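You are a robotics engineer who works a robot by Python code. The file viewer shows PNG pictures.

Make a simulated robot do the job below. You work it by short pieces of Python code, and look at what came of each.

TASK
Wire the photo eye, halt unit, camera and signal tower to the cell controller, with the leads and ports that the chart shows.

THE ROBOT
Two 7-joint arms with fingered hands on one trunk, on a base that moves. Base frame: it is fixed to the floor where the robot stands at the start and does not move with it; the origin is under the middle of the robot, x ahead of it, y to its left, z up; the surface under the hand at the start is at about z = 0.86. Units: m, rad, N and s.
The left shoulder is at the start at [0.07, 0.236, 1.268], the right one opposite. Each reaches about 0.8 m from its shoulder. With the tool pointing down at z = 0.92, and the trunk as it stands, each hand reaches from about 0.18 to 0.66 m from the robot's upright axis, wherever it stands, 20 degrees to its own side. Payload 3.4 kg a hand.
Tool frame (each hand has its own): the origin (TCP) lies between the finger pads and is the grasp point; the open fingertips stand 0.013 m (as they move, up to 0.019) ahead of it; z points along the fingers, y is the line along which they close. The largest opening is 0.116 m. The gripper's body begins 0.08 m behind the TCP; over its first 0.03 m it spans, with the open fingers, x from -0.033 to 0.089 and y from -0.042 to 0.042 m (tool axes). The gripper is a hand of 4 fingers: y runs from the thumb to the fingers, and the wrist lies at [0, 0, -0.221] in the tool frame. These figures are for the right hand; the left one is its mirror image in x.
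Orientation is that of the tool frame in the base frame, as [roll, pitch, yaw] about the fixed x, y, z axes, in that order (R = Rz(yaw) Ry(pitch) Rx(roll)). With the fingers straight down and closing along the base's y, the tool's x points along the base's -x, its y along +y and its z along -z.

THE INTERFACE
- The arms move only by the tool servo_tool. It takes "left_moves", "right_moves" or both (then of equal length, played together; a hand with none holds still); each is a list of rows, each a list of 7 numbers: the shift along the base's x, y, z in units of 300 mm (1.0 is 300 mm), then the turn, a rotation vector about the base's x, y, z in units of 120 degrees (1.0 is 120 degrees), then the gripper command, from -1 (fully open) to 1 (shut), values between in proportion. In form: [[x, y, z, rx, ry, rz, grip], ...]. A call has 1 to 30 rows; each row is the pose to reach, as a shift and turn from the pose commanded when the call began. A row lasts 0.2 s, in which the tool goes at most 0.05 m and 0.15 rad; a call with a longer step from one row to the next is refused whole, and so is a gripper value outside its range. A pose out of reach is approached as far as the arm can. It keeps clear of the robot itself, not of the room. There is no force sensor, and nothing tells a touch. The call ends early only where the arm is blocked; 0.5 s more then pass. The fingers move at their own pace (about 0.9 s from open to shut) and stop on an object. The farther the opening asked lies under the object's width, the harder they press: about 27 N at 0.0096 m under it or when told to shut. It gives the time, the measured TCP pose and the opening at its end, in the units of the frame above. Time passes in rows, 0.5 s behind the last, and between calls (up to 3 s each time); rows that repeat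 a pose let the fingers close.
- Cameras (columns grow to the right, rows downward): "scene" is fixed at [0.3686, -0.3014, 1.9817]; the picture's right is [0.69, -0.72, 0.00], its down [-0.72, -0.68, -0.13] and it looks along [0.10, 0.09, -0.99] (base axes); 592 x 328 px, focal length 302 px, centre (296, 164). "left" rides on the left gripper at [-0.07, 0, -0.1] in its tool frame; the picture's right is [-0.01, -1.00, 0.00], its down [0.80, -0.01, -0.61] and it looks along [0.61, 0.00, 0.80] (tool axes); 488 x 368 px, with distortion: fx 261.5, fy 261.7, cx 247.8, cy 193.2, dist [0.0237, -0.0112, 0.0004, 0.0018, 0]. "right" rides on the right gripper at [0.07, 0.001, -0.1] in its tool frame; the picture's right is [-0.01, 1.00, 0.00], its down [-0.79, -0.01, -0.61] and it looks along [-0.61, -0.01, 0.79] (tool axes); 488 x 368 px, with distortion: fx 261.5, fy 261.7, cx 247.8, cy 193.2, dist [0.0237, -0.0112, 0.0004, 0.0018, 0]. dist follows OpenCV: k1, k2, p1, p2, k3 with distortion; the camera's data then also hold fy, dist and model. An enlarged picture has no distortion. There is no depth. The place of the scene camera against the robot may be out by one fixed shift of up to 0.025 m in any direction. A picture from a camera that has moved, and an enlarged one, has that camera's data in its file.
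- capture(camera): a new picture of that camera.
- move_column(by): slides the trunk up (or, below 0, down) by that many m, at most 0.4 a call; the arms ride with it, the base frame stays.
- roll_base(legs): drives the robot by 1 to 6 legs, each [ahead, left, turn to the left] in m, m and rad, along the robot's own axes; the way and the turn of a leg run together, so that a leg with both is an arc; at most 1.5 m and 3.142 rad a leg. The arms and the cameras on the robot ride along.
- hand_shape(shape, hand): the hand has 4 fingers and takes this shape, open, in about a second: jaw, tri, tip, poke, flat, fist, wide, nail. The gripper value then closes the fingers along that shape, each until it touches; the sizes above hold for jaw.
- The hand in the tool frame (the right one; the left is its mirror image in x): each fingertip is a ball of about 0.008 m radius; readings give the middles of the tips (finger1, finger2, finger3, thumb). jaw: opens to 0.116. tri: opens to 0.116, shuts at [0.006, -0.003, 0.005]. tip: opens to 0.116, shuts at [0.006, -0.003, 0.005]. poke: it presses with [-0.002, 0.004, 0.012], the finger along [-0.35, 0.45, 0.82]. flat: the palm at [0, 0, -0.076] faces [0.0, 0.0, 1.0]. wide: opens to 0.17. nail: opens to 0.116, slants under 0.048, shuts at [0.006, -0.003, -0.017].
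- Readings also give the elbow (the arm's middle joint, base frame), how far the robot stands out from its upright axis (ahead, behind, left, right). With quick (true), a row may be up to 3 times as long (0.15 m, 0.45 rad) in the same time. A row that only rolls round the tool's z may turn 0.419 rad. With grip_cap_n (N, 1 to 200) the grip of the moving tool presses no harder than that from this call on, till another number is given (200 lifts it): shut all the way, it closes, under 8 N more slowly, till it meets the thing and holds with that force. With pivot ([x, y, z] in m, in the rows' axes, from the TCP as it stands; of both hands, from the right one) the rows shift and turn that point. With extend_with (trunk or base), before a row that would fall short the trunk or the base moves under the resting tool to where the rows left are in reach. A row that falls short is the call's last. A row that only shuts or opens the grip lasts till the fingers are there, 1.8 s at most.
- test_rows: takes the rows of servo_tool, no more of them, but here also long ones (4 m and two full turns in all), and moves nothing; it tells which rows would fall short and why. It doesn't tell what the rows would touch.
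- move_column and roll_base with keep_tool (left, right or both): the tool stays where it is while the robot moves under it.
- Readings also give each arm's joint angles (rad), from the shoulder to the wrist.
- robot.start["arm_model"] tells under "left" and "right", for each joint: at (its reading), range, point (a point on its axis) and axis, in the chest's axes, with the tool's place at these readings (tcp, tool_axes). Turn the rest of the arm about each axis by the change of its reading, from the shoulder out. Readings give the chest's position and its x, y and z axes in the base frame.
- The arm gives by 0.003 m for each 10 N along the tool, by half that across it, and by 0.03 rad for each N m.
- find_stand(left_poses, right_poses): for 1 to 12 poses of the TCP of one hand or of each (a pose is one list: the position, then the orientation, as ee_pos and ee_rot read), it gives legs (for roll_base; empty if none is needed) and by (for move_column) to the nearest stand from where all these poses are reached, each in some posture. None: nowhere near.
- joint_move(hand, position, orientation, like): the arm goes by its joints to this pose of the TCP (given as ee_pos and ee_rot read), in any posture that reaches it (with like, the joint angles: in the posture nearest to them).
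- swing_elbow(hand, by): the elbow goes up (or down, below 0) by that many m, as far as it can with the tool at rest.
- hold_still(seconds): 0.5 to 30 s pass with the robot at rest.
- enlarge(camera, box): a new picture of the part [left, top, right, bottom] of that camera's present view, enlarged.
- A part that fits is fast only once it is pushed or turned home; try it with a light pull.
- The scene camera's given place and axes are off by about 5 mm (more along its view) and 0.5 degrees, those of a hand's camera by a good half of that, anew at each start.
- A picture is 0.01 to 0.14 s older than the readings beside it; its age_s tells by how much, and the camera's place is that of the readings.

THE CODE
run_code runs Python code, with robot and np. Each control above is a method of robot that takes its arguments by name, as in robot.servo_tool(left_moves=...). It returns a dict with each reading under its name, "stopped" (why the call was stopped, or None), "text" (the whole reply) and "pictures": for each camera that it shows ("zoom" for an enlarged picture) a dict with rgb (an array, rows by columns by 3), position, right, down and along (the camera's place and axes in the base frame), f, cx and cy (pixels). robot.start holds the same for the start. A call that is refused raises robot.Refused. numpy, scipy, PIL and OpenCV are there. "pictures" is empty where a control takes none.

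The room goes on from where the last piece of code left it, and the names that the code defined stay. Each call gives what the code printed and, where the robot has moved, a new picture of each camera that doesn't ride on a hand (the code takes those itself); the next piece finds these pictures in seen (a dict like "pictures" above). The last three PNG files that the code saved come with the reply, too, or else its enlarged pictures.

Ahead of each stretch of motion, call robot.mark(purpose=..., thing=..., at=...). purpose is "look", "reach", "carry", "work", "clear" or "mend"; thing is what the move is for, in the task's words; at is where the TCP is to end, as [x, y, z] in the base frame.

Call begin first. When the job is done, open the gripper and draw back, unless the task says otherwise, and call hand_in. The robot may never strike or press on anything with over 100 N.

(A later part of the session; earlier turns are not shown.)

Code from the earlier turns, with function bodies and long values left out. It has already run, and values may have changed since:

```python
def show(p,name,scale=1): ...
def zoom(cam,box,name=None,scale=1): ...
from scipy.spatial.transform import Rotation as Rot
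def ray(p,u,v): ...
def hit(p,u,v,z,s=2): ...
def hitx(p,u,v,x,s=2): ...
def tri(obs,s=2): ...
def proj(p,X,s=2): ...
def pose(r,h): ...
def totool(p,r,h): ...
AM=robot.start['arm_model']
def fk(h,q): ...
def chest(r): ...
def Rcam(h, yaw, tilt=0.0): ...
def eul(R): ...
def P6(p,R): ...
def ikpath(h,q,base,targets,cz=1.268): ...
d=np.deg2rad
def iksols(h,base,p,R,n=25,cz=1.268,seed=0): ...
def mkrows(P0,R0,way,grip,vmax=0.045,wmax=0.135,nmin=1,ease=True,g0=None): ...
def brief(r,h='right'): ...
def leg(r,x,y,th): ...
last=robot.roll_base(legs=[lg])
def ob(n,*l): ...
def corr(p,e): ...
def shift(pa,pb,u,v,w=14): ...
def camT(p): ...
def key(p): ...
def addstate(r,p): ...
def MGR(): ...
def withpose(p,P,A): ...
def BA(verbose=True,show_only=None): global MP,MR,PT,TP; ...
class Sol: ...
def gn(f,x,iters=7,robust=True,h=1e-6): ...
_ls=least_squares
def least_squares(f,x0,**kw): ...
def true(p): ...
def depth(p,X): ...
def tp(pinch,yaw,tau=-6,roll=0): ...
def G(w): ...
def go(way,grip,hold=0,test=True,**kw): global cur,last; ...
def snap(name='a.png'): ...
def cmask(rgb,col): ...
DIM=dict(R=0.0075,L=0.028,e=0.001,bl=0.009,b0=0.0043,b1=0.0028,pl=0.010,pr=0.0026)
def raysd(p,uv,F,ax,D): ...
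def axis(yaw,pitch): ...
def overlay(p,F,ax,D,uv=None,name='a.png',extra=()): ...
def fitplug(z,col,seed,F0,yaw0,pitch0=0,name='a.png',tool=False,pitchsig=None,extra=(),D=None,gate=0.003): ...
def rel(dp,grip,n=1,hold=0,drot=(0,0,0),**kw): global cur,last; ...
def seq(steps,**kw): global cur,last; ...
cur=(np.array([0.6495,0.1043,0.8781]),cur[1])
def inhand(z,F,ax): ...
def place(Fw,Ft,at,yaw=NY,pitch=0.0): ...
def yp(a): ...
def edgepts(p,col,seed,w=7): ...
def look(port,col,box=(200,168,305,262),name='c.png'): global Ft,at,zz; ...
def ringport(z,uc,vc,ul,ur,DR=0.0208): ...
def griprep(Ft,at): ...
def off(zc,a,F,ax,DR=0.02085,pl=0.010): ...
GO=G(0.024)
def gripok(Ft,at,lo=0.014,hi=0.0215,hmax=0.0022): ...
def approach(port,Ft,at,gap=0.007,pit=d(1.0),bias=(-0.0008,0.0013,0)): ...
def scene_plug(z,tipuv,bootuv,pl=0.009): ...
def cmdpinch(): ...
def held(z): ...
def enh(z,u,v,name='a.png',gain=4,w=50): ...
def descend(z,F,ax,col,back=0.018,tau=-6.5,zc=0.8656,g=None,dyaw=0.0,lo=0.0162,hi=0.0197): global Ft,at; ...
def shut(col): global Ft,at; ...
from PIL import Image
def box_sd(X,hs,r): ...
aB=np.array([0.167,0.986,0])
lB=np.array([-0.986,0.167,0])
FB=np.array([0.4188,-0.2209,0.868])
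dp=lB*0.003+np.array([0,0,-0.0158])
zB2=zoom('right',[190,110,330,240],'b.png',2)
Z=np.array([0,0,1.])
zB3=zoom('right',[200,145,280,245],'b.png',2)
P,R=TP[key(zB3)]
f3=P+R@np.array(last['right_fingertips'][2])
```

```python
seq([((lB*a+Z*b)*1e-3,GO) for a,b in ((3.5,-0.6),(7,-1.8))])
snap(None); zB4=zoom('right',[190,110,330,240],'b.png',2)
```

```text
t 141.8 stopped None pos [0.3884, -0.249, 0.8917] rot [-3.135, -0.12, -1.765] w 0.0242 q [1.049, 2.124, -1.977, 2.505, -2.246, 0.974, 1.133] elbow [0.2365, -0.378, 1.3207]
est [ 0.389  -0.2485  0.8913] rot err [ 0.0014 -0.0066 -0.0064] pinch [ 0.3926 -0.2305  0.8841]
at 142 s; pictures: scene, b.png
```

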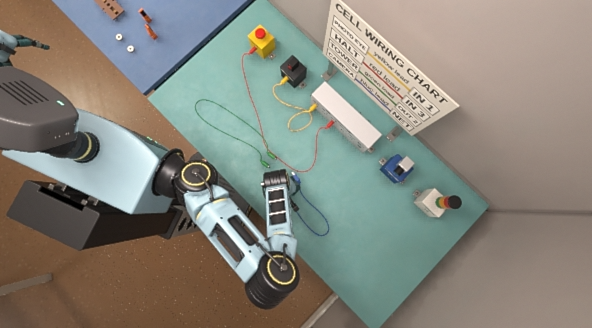

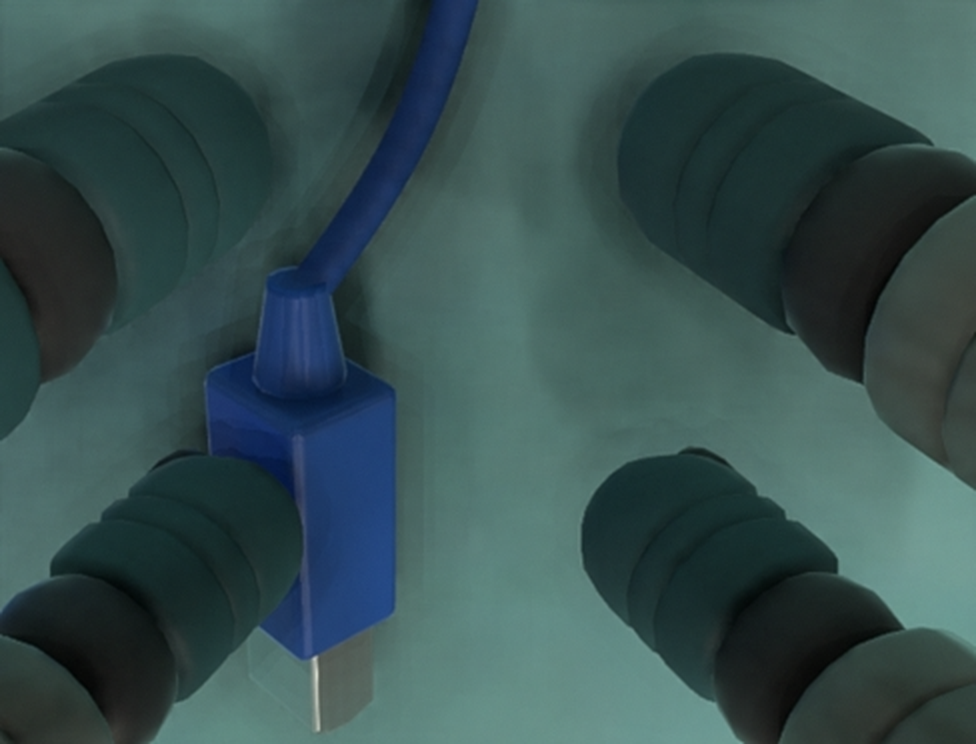

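```python
print(last['text'][:1500]); print(cur[0])
rows=[[float(v) for v in np.r_[(lB*a+Z*b)*1e-3/0.3,0,0,0,GO]] for a,b in ((3.5,-0.6),(7,-1.8))]
print(robot.test_rows(right_moves=rows)['text'])
print(AM['right']['range'])
```

```text
clock: 141.8
left_ee_pos: [0.1268, 0.6015, 1.0884]
left_ee_rot: [3.141, 0.005, -1.225]
left_gripper_width: 0.1158
left_shape: jaw
left_fingertips: [[-0.0188, 0.0656, 0.0043], [0.0187, 0.0656, 0.0046], [0.019, -0.0664, 0.005], [-0.0194, -0.0651, 0.0053]]
left_joint angles: [1.478, 2.398, -1.37, 2.365, -1.428, 1.618, -0.024]
left_elbow: [-0.1446, 0.464, 1.2899]
right_ee_pos: [0.3884, -0.249, 0.8917]
right_ee_rot: [-3.135, -0.12, -1.765]
right_gripper_width: 0.0242
right_shape: tip
right_fingertips: [[0.0188, 0.021, 0.004], [-0.0186, 0.0194, 0.0046], [-0.019, -0.0199, 0.0049], [0.0192, -0.0219, 0.0048]]
right_joint angles: [1.049, 2.124, -1.977, 2.505, -2.246, 0.974, 1.133]
right_elbow: [0.2365, -0.378, 1.3207]
right hand out of reach, approached as far as the arm can: row 1 (row 1: joint 4 at its end (1 is at the shoulder); short by 0.005 m and 0.0 rad)
right joints allow a turn about the tool's z of: [2.269, -5.411]
trunk travel left (down, up): [-0.774, 0.166]
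robot x, y, heading: [0.1092, 0.0868, 0.349]
stands out: [0.267, 0.263, 0.573, 0.551]
chest position: [0.1093, 0.087, 1.2686]
chest axes: [[0.9398, 0.3418, 0.0001], [-0.3418, 0.9398, -0.0001], [-0.0001, 0.0, 1.0]]
[ 0.3807 -0.2466  0.8912]
right hand would fall short: row 2 (row 2: joint 4 at its end (1 is at the shoulder); short by 0.005 m and 0.0 rad; the last pose is in reach with the trunk moved by 0.05 m; with extend_with the robot looks for a place from which the rows are in reach)
right fingertips at the last pose, as now bent (base frame): [[0.358, -0.263, 0.888], [0.366, -0.226, 0.883], [0.405, -0.234, 0.883], [0.399, -0.271, 0.888]]
[[-1.15192, 2.96706], [-0.40143, 2.56563], [-2.56563, 2.56563], [0.03491, 2.51327], [-2.86234, 2.86234], [-2.00713, 2.00713], [-3.00197, 3.00197]]
at 142 s; pictures: scene
```

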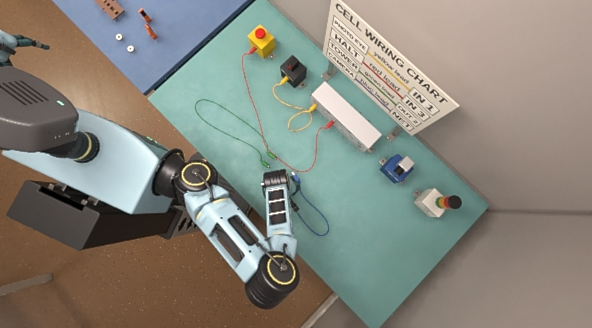

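```python
P,R=TP[key(zB4)]; cur=(P+np.array([0,0,0.0015]),cur[1])
piv=cur[1]@np.array(last['right_fingertips'][2])
def pivrow(dp,rv,g,piv):
    Rr=Rot.from_rotvec(rv).as_matrix(); t=dp+piv-Rr@piv
    return t,[float(v) for v in np.r_[t/0.3,np.array(rv)/(2*np.pi/3),g]]
st=[((lB*a+Z*b)*1e-3,aB*d(c)) for a,b,c in ((3.5,-0.6,2.0),(7,-1.8,3.2))]
rows=[pivrow(dp,rv,GO,piv)[1] for dp,rv in st]
t=robot.test_rows(right_moves=rows)['text']; print(t)
if 'fall short' not in t:
    last=robot.servo_tool(right_moves=rows); brief(last)
    cur=(cur[0]+pivrow(*st[-1],GO,piv)[0],Rot.from_rotvec(st[-1][1]).as_matrix()@cur[1])
    snap(None); zB4=zoom('right',[190,110,330,240],'b.png',2)
```

```text
every row is in reach
right fingertips at the last pose, as now bent (base frame): [[0.358, -0.263, 0.89], [0.366, -0.226, 0.885], [0.405, -0.234, 0.883], [0.399, -0.271, 0.888]]
t 142.8 stopped None pos [0.3836, -0.25, 0.891] rot [3.093, -0.125, -1.759] w 0.0242 q [1.04, 2.108, -1.953, 2.487, -2.169, 1.002, 1.091] elbow [0.2398, -0.3824, 1.3182]
est [ 0.383 -0.249  0.891] rot err [-0.0033 -0.0061 -0.0073] pinch [ 0.3861 -0.2311  0.8836]
at 143 s; pictures: scene, b.png
```

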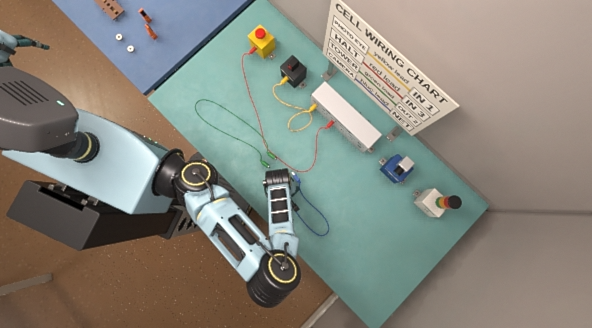

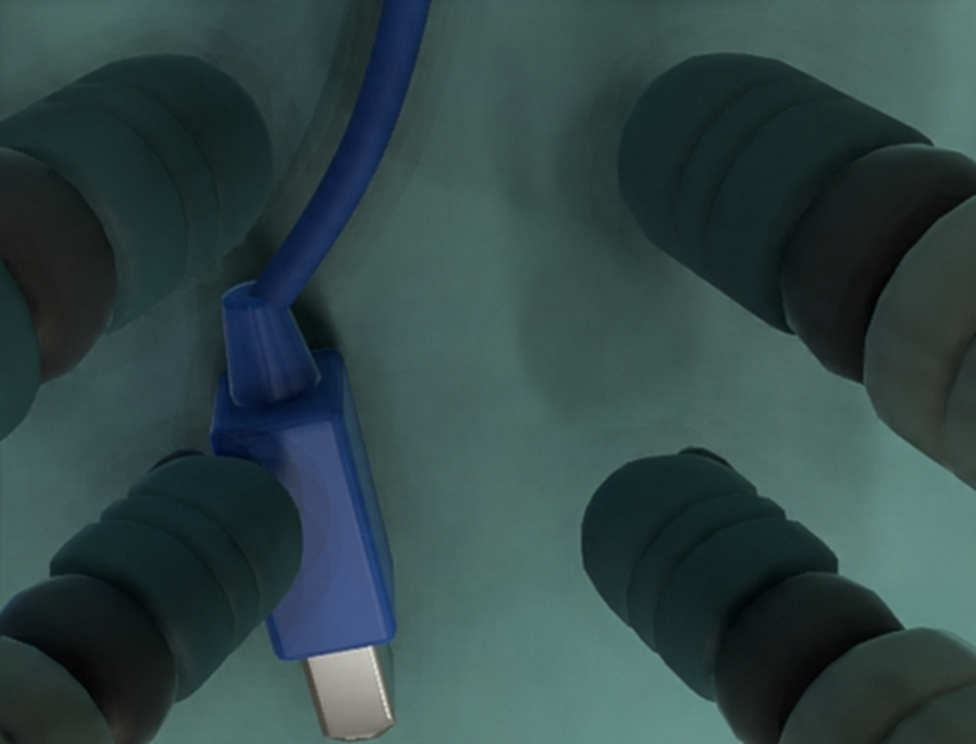

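```python
from PIL import ImageDraw
import cv2
BD=dict(W=0.016,H=0.0125,L=0.028,r=0.0012,pw=0.012,ph=0.0085,pl=0.0125)
def bR(yaw,pitch,roll): return Rot.from_euler('ZYX',[yaw,-pitch,roll]).as_matrix()
def bpts(F,Rb,D=BD):
    hs=np.array([D['L']/2,D['W']/2,D['H']/2])-D['r']; c=np.array([-D['L']/2,0,0])
    return np.array([F+Rb@(c+hs*np.array([i,j,k])) for i in(-1,1) for j in(-1,1) for k in(-1,1)])
def bdraw(p,F,Rb,name,D=BD,U=None,extra=()):
    im=Image.fromarray(p['rgb']).resize((p['rgb'].shape[1]*2,p['rgb'].shape[0]*2),Image.BICUBIC); dr=ImageDraw.Draw(im)
    def boxl(x0,x1,w,h,col):
        V={(i,j,k):proj(p,F+Rb@np.array([(x0,x1)[i],(-w/2,w/2)[j],(-h/2,h/2)[k]])) for i in(0,1) for j in(0,1) for k in(0,1)}
        for a in V:
            for b in V:
                if a<b and sum(x!=y for x,y in zip(a,b))==1: dr.line([tuple(V[a]),tuple(V[b])],fill=col)
    boxl(-D['L'],0,D['W'],D['H'],(255,255,0)); boxl(0,D['pl'],D['pw'],D['ph'],(255,0,0))
    if U is not None:
        for u,v in U: dr.point((u,v),fill=(0,255,0))
    for X in extra:
        u,v=proj(p,X); dr.ellipse((u-3,v-3,u+3,v+3),outline=(255,0,255))
    im.save(name)
print(DIM)
```

```text
{'R': 0.0075, 'L': 0.0282, 'e': 0.0015, 'bl': 0.0102, 'b0': 0.00457, 'b1': 0.0028, 'pl': 0.009, 'pr': 0.0026}
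at 143 s; pictures: none, as the robot has not moved
```

```python
def braysd(p,uv,F,Rb,D=BD):
    x=(uv[:,0]/2-p['cx'])/p['f']; y=(uv[:,1]/2-p['cy'])/p['f']
    dd=p['along']+x[:,None]*p['right']+y[:,None]*p['down']; dd/=np.linalg.norm(dd,axis=1)[:,None]
    o=Rb.T@(p['position']-F); dd=dd@Rb; t0=dd@(np.array([-0.018,0,0])-o); out=[]
    def body(t): return box_sd(o+dd*t[:,None]+[D['L']/2,0,0],[D['L']/2,D['W']/2,D['H']/2],D['r'])
    def boot(t):
        X=o+dd*t[:,None]; a=-X[:,0]-D['L']; r=np.hypot(X[:,1],X[:,2])
        return np.maximum(r-(D.get('b0',0.0046)+(0.0028-D.get('b0',0.0046))*a/0.0102),np.abs(a-0.0051)-0.0051)
    for fn in (body,boot):
        lo=t0-0.035; hi=t0+0.035
        for i in range(30):
            m1=lo+(hi-lo)*0.382; m2=lo+(hi-lo)*0.618; c=fn(m1)<fn(m2); hi=np.where(c,m2,hi); lo=np.where(c,lo,m1)
        out.append(fn((lo+hi)/2))
    return np.minimum(*out)
def lowest(F,Rb,D=BD): return bpts(F,Rb,D)[:,2].min()-D['r']
def fitbox(z,F0,yaw,pitch=0.,roll=0.,table=True,name='a.png',seed=None,gate=0.003,sig=(None,None),extra=(),D=None,tab=0.860):
    D=D or BD; p=true(z)
    if seed is None: seed=proj(p,np.array(F0)-axis(yaw,pitch)*0.012)
    uv=edgepts(z,'blue',seed); x=np.r_[F0,yaw,pitch,roll]
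    for fs,gt in ((4,gate),(1.5,0.0012),(0.6,0.0005)):
        U=uv[np.abs(braysd(p,uv,x[:3],bR(*x[3:]),D))<gt]; xs=x.copy()
        def f(x):
            Rb=bR(*x[3:]); r=braysd(p,U,x[:3],Rb,D)/0.0001
            if fs>2: r=np.r_[r,np.tile((x-xs)/[.002,.002,.002,.05,.05,.1],8)]
            if table: r=np.r_[r,[(lowest(x[:3],Rb,D)-tab)/0.0005]*30,[x[4]/0.01]*30]
            if sig[0]: r=np.r_[r,[(x[4]-pitch)/sig[0]]*30]
            if sig[1]: r=np.r_[r,[(x[5]-roll)/sig[1]]*30]
            return r
        s=_ls(f,x,loss='cauchy',x_scale=[1e-3]*3+[.05]*3,f_scale=fs,max_nfev=30); x=s.x
    if name: bdraw(p,x[:3],bR(*x[3:]),name,D,U,extra)
    print('front',x[:3],'yaw %.1f pitch %.1f roll %.1f'%tuple(np.rad2deg(x[3:])),'res %.2f'%np.median(np.abs(s.fun)),len(U),len(uv))
    return x
x2=fitbox(zB2,FB,d(80.4),0,d(-90),name='a.png')
x3=fitbox(zB3,FB+lB*0.011+Z*0.001,d(80.4),0,d(-129),name='b.png',seed=(460,450))
x4=fitbox(zB4,FB+lB*0.016,d(89),0,d(-90),name='c.png',seed=(340,560))
for x in (x2,x3,x4): print(((x[:3]-axis(x[3],0)*0.014-FB)@lB*1e3).round(1))
```

```text
front [ 0.4179 -0.2216  0.8702] yaw 80.4 pitch -0.0 roll -90.9 res 0.46 293 498
front [ 0.4101 -0.2151  0.8681] yaw 77.6 pitch -0.1 roll -131.4 res 0.40 310 461
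front [ 0.3994 -0.2153  0.868 ] yaw 89.3 pitch 0.0 roll -90.3 res 0.36 216 495
0.7
10.2
17.9
at 143 s; pictures: a.png, b.png, c.png
```

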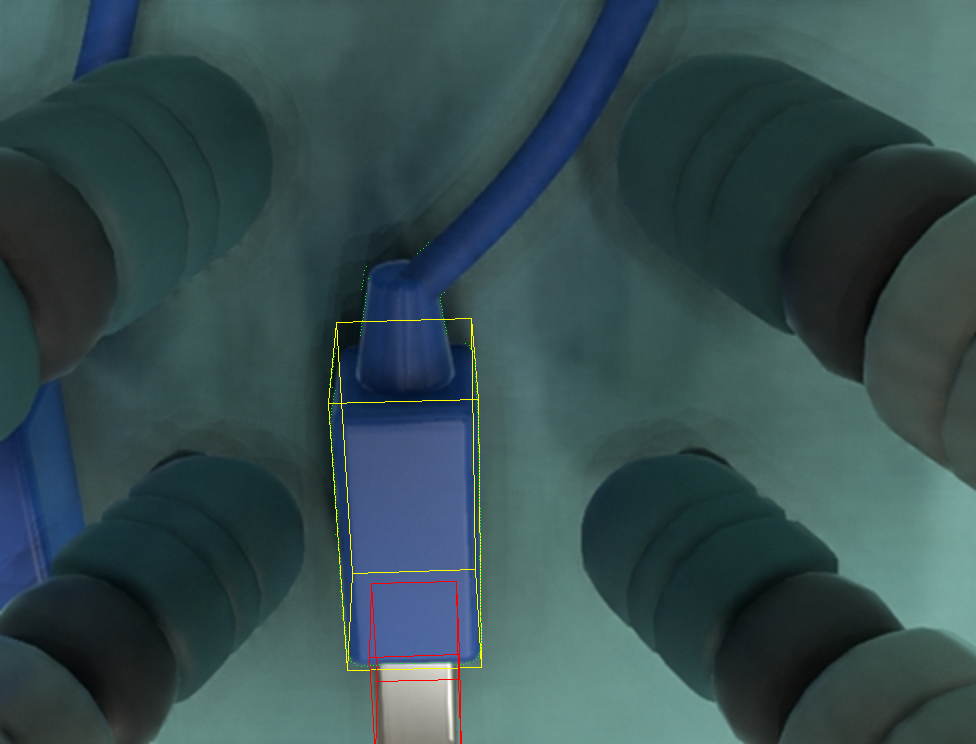

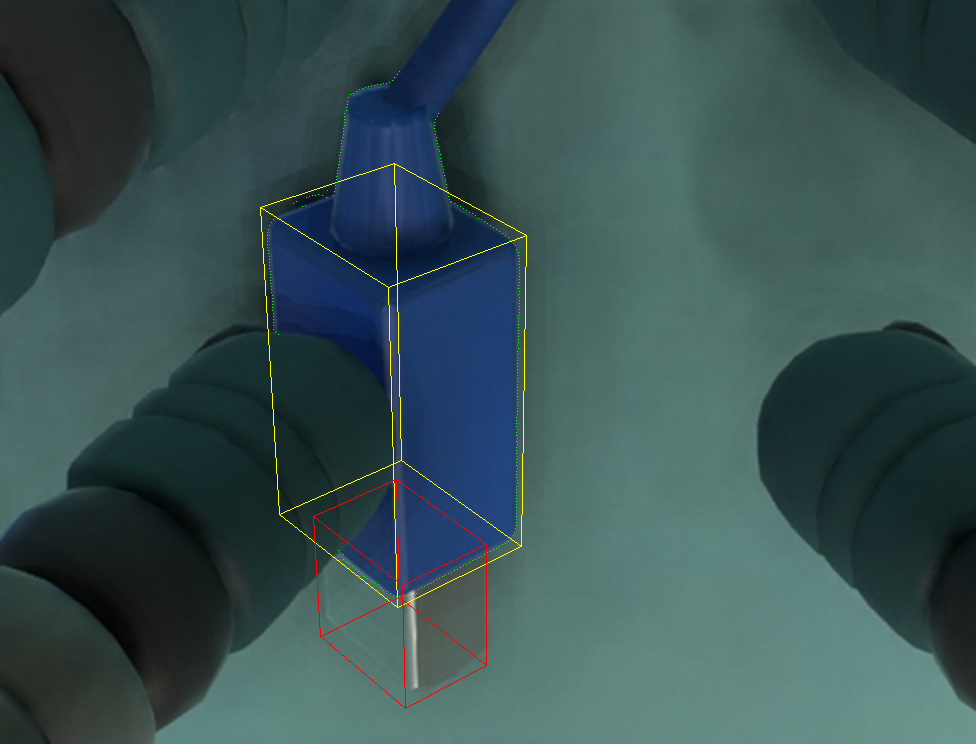

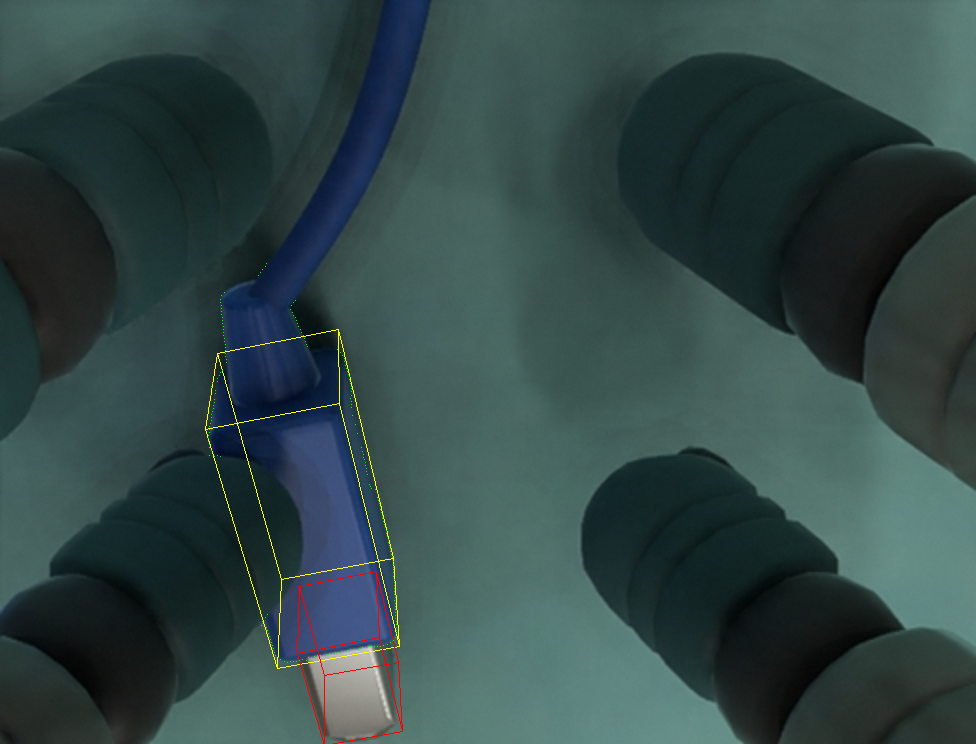

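```python
BD['L']=0.0268
robot.mark(purpose='mend',thing='lay the blue plug on its wide side',at=[0.427,-0.246,0.890])
G20=G(0.020)
go([tp([0.394,-0.230,0.8865],83,-7,roll=2),tp([0.4012,-0.2283,0.883],88,-7),tp([0.4008,-0.2283,0.8735],89.3,-7)],G20,vmax=0.012)
snap(None); zB5=zoom('right',[190,130,330,260],'b.png',2)
x5=fitbox(zB5,x4[:3],x4[3],0,d(-90),name='c.png')
P,R=TP[key(zB5)]; f2=P+R@np.array(last['right_fingertips'][1]); a5=axis(x5[3],0); l5=np.array([-a5[1],a5[0],0]); print('finger2 rel plug centre',(f2-x5[:3])@l5*1e3,(f2[2]-0.86)*1e3,'along',(f2-x5[:3])@a5*1e3,last['right_fingertips'])
```

```text
t 144.0 stopped None pos [0.4016, -0.2468, 0.8803] rot [-3.139, -0.119, -1.591] w 0.0203 q [1.04, 2.063, -1.969, 2.468, -2.271, 0.958, 1.005] elbow [0.2506, -0.3828, 1.3095]
4 rows; want [ 0.4006 -0.2465  0.8808]
est [ 0.4018 -0.2469  0.8803] rot err [ 0.0023 -0.003  -0.007 ] pinch [ 0.4021 -0.2286  0.873 ]
front [ 0.4002 -0.2157  0.8682] yaw 89.1 pitch -0.1 roll -90.8 res 0.69 315 412
finger2 rel plug centre 15.746257559098867 13.288433469039852 along -12.777455756160405 [[0.0191, 0.0191, 0.004], [-0.019, 0.0179, 0.0047], [-0.0199, -0.0186, 0.0044], [0.0195, -0.0182, 0.0054]]
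at 144 s; pictures: scene, b.png, c.png
```

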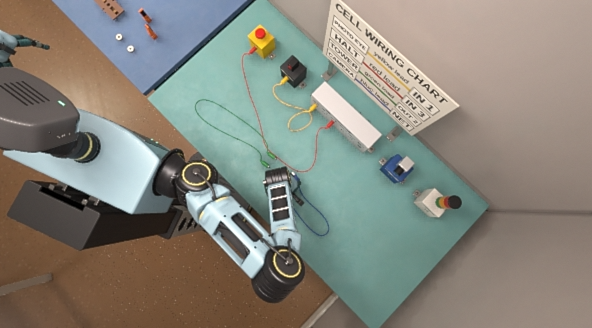

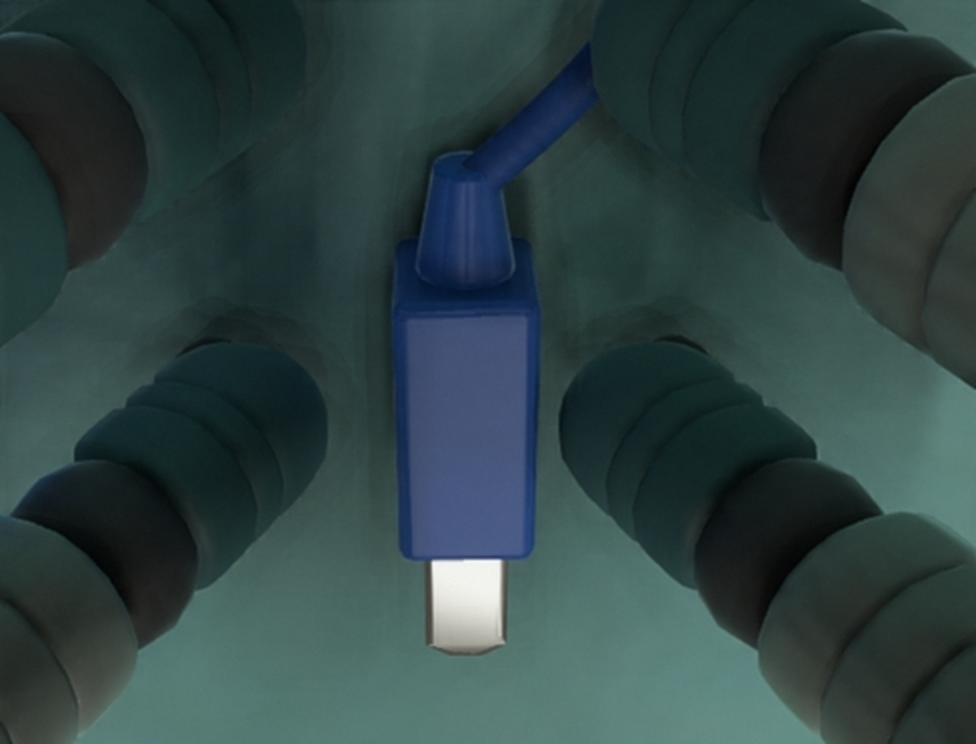

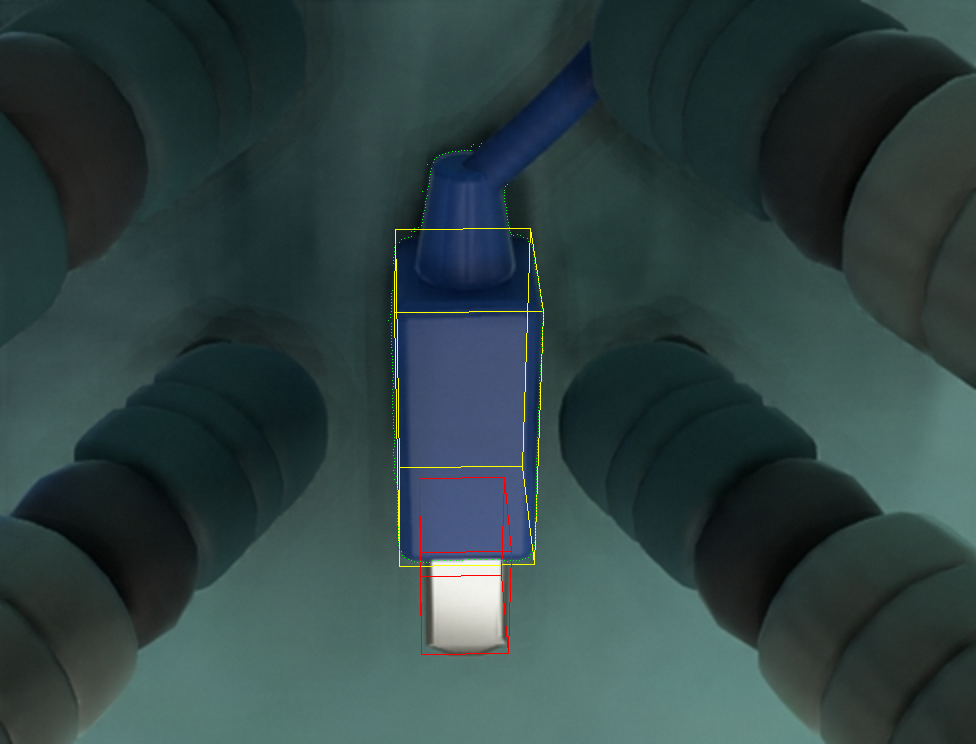

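```python
seq([((-l5*a+Z*b)*1e-3,G20) for a,b in ((2.0,-0.6),(7.2,3.5),(13.2,6.6),(19.5,8.2),(26.5,9.0))])
snap('a.png'); zB6=zoom('right',[190,130,330,260],'b.png',2)
```

```text
t 145.5 stopped None pos [0.428, -0.2479, 0.8875] rot [-3.139, -0.119, -1.591] w 0.0203 q [1.061, 2.025, -1.892, 2.423, -2.166, 1.0, 0.956] elbow [0.2633, -0.3819, 1.307]
est [ 0.4277 -0.2477  0.8876] rot err [ 0.0024 -0.0031 -0.0063] pinch [ 0.4281 -0.2295  0.8803]
at 146 s; pictures: scene, a.png, b.png
```

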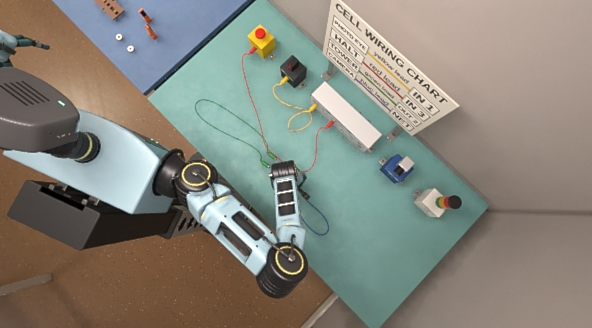

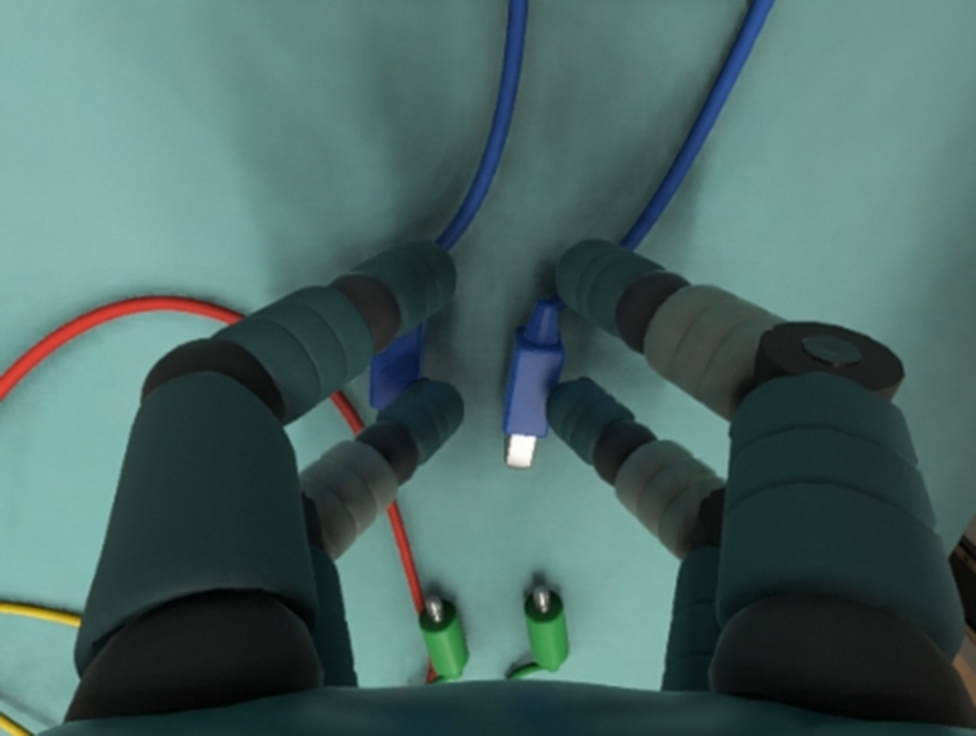

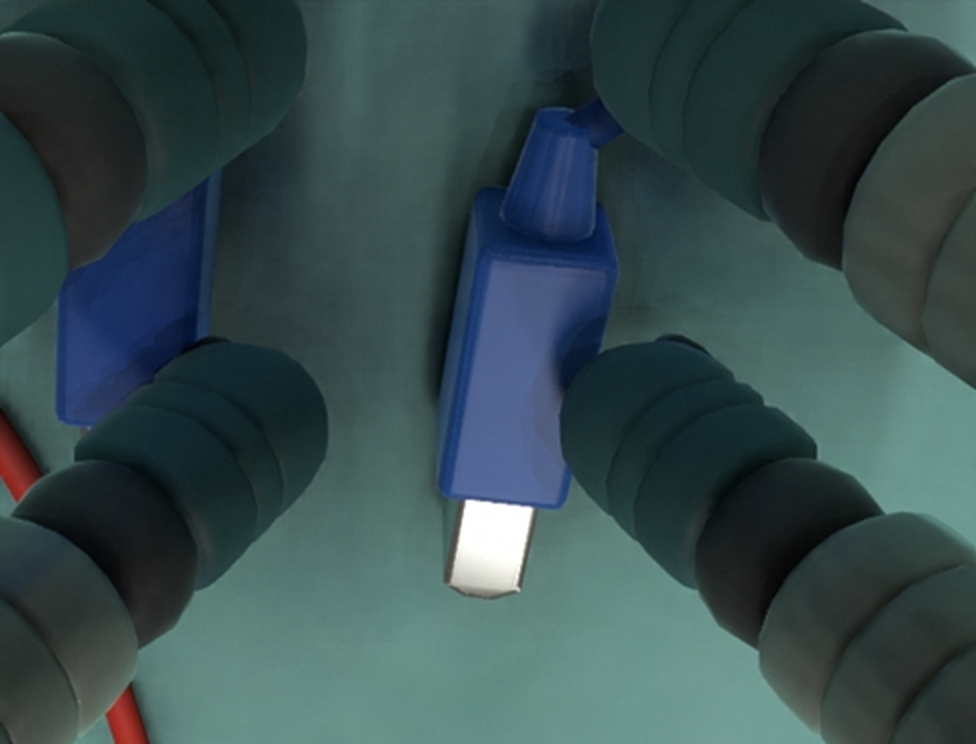

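```python
zB7=zoom('right',[170,150,240,220],'a.png',2)
x6=fitbox(zB6,x5[:3]+[0.021,0,0],d(80),0,d(-90),name='b.png',seed=(510,380))
zs=zoom('scene',[270,160,330,205],'c.png',2)
print(last['right_fingertips'])
```

```text
front [ 0.4226 -0.2177  0.8682] yaw 80.4 pitch 0.1 roll -90.7 res 0.35 250 345
[[0.0191, 0.0191, 0.004], [-0.019, 0.0179, 0.0047], [-0.0199, -0.0186, 0.0044], [0.0195, -0.0182, 0.0054]]
at 146 s; pictures: a.png, b.png, c.png
```

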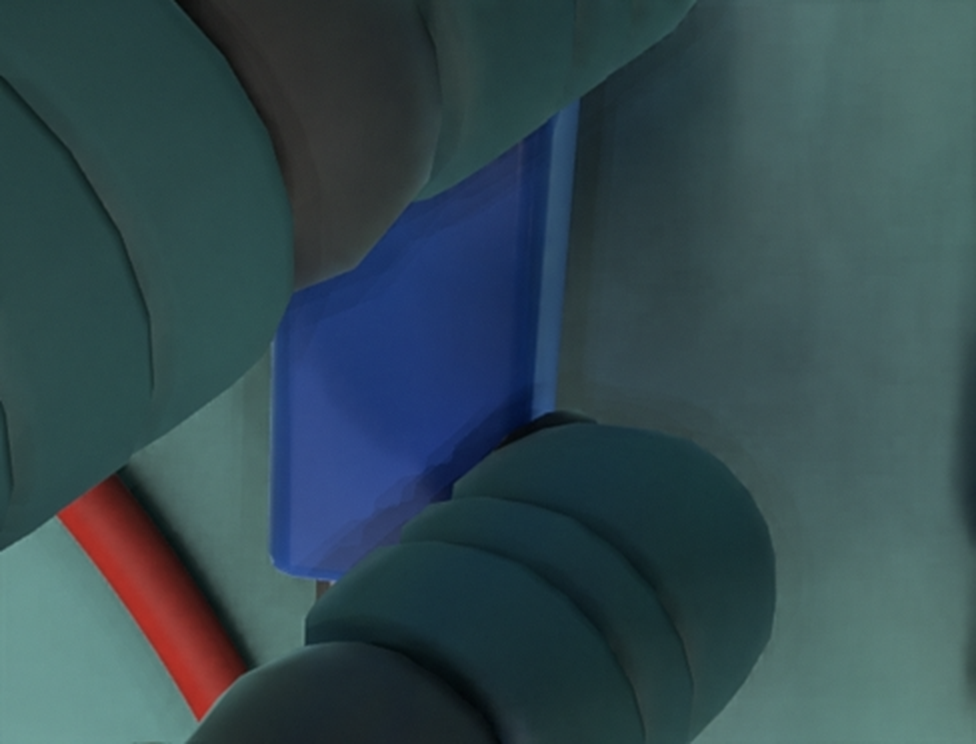

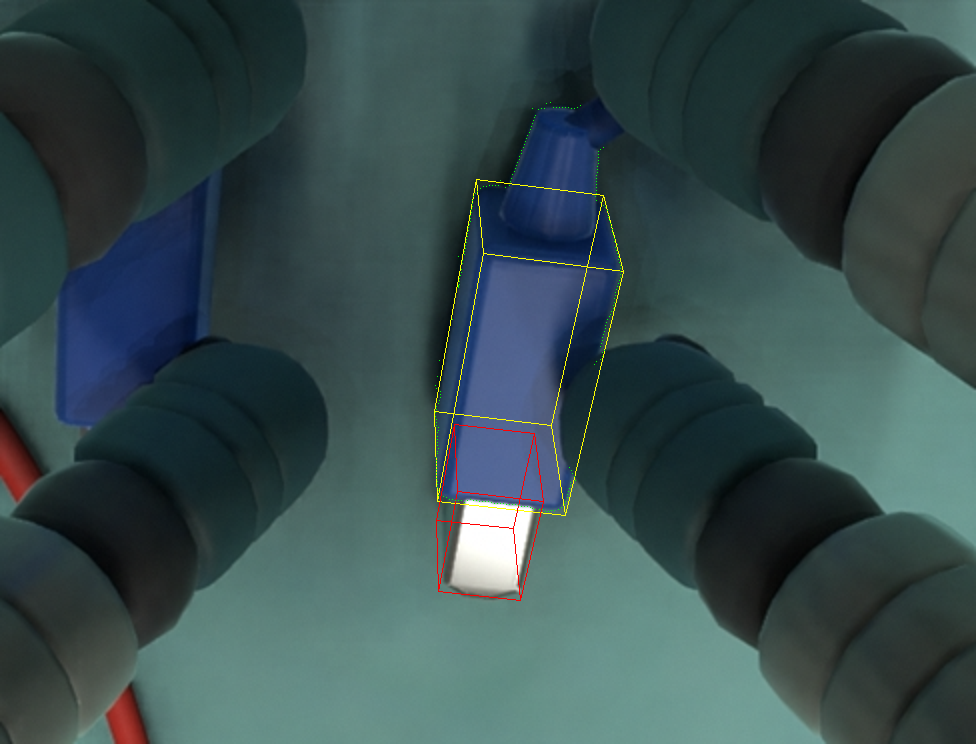

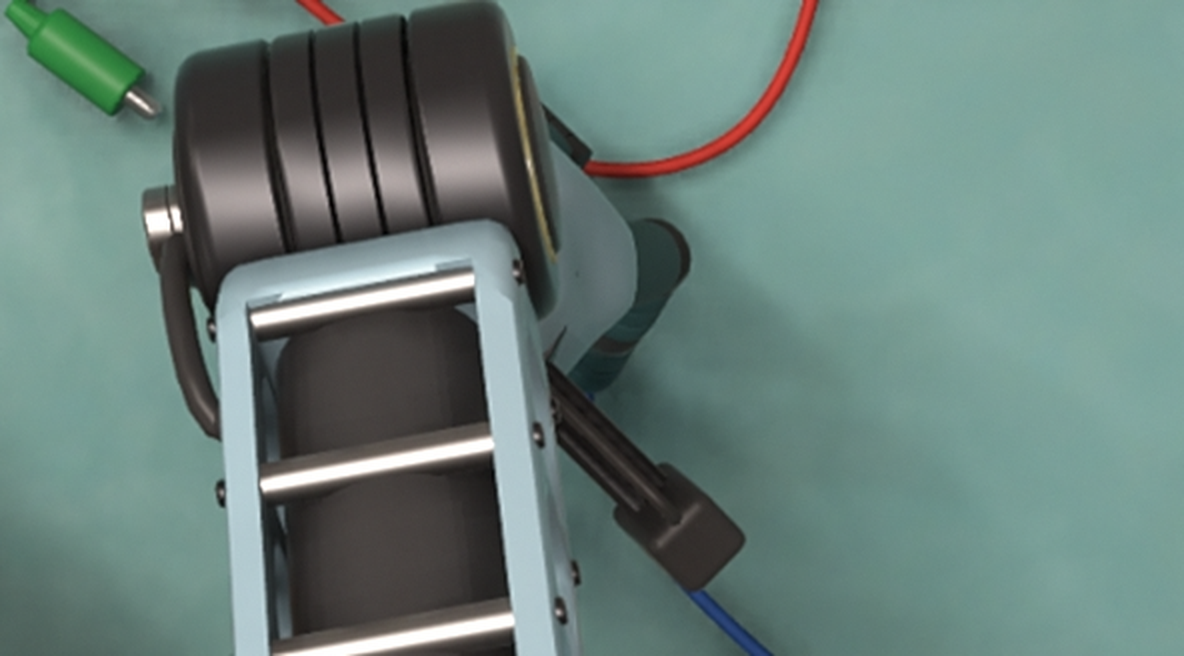

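```python
def fpose(i,X,yaw,tau=-7,roll=0,ft=None):
    R=tp([0,0,0],yaw,tau,roll)[1]; return np.array(X)-R@np.array(ft if ft is not None else last['right_fingertips'][i]),R
a6=axis(x6[3],0); l6=np.array([-a6[1],a6[0],0]); piv6=x6[:3]-a6*0.0135+l6*0.00625; piv6[2]=0.86
print(piv6)
def W6(a,b): return piv6+l6*a*1e-3+Z*b*1e-3
yw=np.rad2deg(x6[3])+0.3
robot.mark(purpose='mend',thing='lay the blue plug on its wide side',at=[0.408,-0.245,0.888])
go([fpose(1,W6(4,26.5),86,roll=-3),fpose(1,W6(-3.0,28),yw,roll=-6.5),fpose(1,W6(-3.5,23.0),yw,roll=-6.5)],G20,vmax=0.008)
snap(None); zB8=zoom('right',[190,130,330,260],'b.png',2)
x7=fitbox(zB8,x6[:3],x6[3],0,d(-90),name=None,seed=proj(true(zB8),x6[:3]-a6*0.024-l6*0.002+Z*0.008))
P,R=TP[key(zB8)]; f2=P+R@np.array(last['right_fingertips'][1]); print('finger2 rel pivot',(f2-piv6)@l6*1e3,(f2[2]-0.86)*1e3,'along',(f2-piv6)@a6*1e3,last['right_fingertips'])
```

```text
[ 0.4142 -0.2299  0.86  ]
t 146.9 stopped None pos [0.4314, -0.2503, 0.8937] rot [-3.023, -0.117, -1.753] w 0.0208 q [1.08, 2.084, -1.943, 2.471, -2.309, 0.96, 1.173] elbow [0.2465, -0.386, 1.3113]
4 rows; want [ 0.4315 -0.2513  0.892 ]
est [ 0.4315 -0.2503  0.8936] rot err [ 0.0038 -0.0043 -0.0044] pinch [ 0.4354 -0.2325  0.8864]
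front [ 0.423  -0.2169  0.8683] yaw 81.0 pitch 0.0 roll -87.6 res 0.20 178 303
finger2 rel pivot -3.4797940580361963 24.62153246916998 along 1.0697463974764747 [[0.0191, 0.0191, 0.004], [-0.019, 0.0179, 0.0047], [-0.0199, -0.0186, 0.0044], [0.0195, -0.0182, 0.0054]]
at 147 s; pictures: scene, b.png
```

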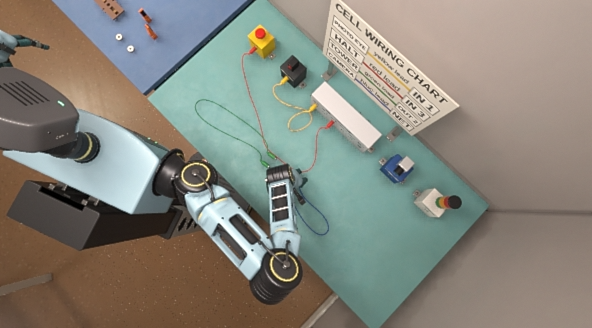

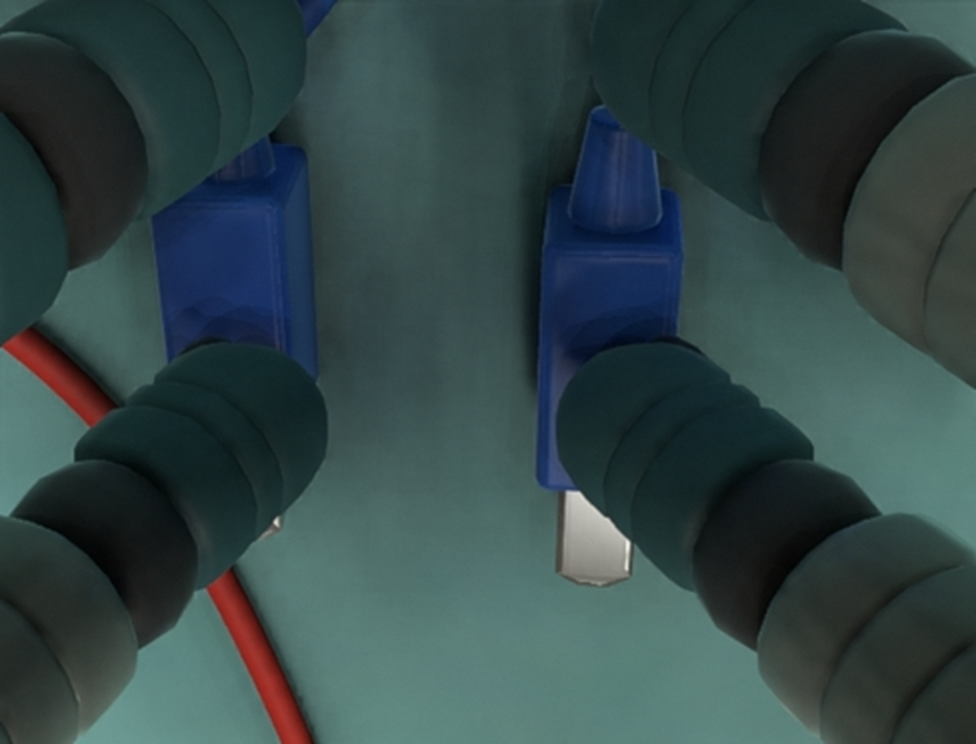

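```python
way=[fpose(1,W6(a,b),yw,roll=r) for a,b,r in ((1,23.4,-5.5),(5.5,23.4,-4),(10,22.8,-2.5),(14,21.6,-1),(17.5,20.2,0),(20.5,19.6,0))]
def rowsof(way,g):
    return [[float(v) for v in np.r_[(P-cur[0])/0.3,Rot.from_matrix(R@cur[1].T).as_rotvec()/(2*np.pi/3),g]] for P,R in way]
def goexact(way,g):
    global cur,last
    rows=rowsof(way,g); t=robot.test_rows(right_moves=rows)['text']
    if 'fall short' in t: print(t); raise RuntimeError('short')
    last=robot.servo_tool(right_moves=rows); brief(last); cur=(np.array(way[-1][0]),way[-1][1])
goexact(way,G20)
snap(None); zB9=zoom('right',[190,130,330,260],'b.png',2)
P,R=TP[key(zB9)]; f2=P+R@np.array(last['right_fingertips'][1]); print('finger2 rel pivot',(f2-piv6)@l6*1e3,(f2[2]-0.86)*1e3,'along',(f2-piv6)@a6*1e3,last['right_fingertips'])
```

```text
t 148.4 stopped None pos [0.4089, -0.2465, 0.8864] rot [-3.137, -0.124, -1.744] w 0.0204 q [1.054, 2.053, -1.932, 2.454, -2.201, 0.995, 1.121] elbow [0.2549, -0.3827, 1.307]
est [ 0.4086 -0.2468  0.8854] rot err [-0.0021 -0.0041 -0.0078] pinch [ 0.4118 -0.2288  0.8781]
Traceback (most recent call last):
  File "code131", line 11, in <module>
    P,R=TP[key(zB9)]; f2=P+R@np.array(last['right_fingertips'][1]); print('finger2 rel pivot',(f2-piv6)@l6*1e3,(f2[2]-0.86)*1e3,'along',(f2-piv6)@a6*1e3,last['right_fingertips'])
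        ~~^^^^^^^^^^
KeyError: (np.float64(0.3972), np.float64(-0.3031), np.float64(0.9922), np.float64(0.0935), np.float64(0.4957), np.float64(-0.8634))
at 149 s; pictures: scene, b.png
```

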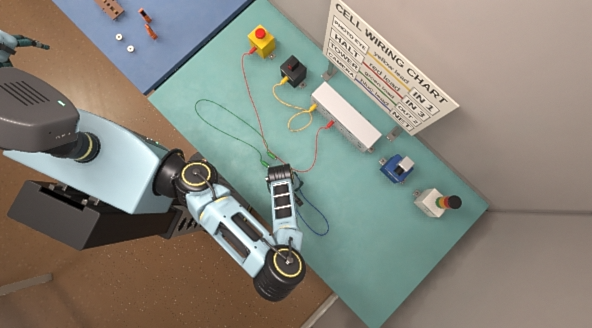

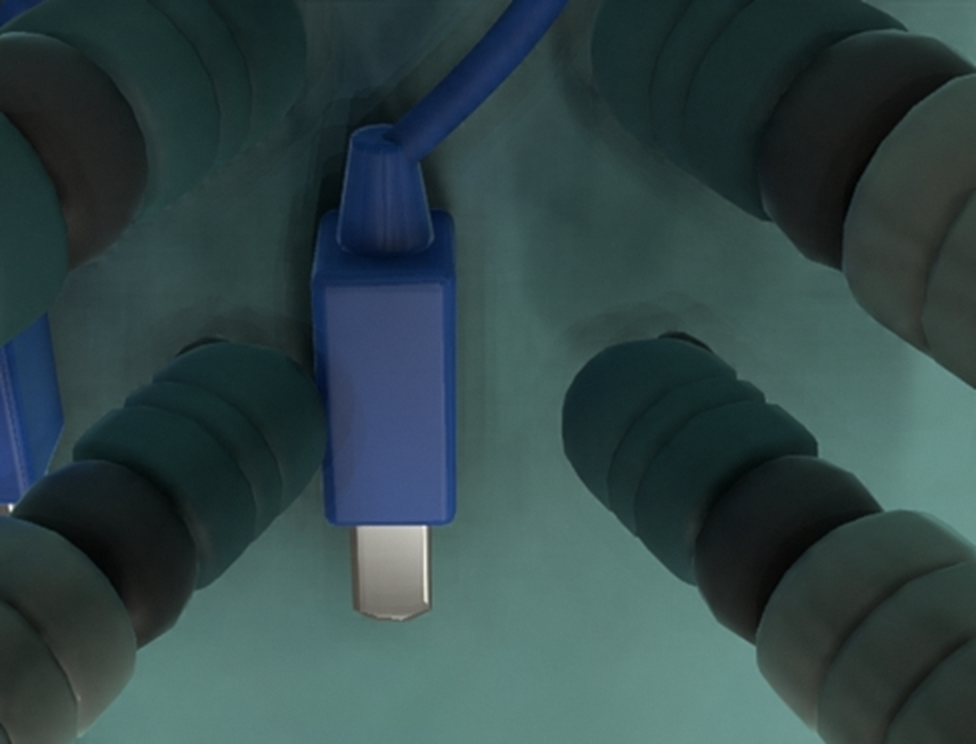

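```python
pB9=snap('a.png'); zB9=zoom('right',[190,130,330,260],'b.png',2)
x9=fitbox(zB9,x6[:3]+[-0.0036,0,0],x6[3],0,d(-90),name='c.png',seed=(390,400))
a9=axis(x9[3],0); l9=np.array([-a9[1],a9[0],0]); piv9=x9[:3]-a9*0.0135+l9*0.00625; piv9[2]=0.86
P,R=TP[key(zB9)]
for i in (1,2):
    f=P+R@np.array(last['right_fingertips'][i]); print('finger rel pivot',(f-piv9)@l9*1e3,(f[2]-0.86)*1e3,'along',(f-piv9)@a9*1e3)
print(last['right_fingertips'],cur[0]-P)
```

```text
est [ 0.4086 -0.2468  0.8854] rot err [-0.0022 -0.0039 -0.0078] pinch [ 0.4117 -0.2288  0.8781]
front [ 0.4189 -0.2173  0.8682] yaw 80.4 pitch -0.0 roll -92.3 res 0.35 294 404
finger rel pivot 17.736600374026587 17.80586991852895 along -0.053789702158131746
finger rel pivot -19.764720690090797 18.623734464869646 along 1.8572351615802372
[[0.0191, 0.0191, 0.004], [-0.018, 0.0189, 0.0053], [-0.0199, -0.0186, 0.0044], [0.0195, -0.0182, 0.0054]] [ 0.0001 -0.0007  0.0012]
at 149 s; pictures: a.png, b.png, c.png
```

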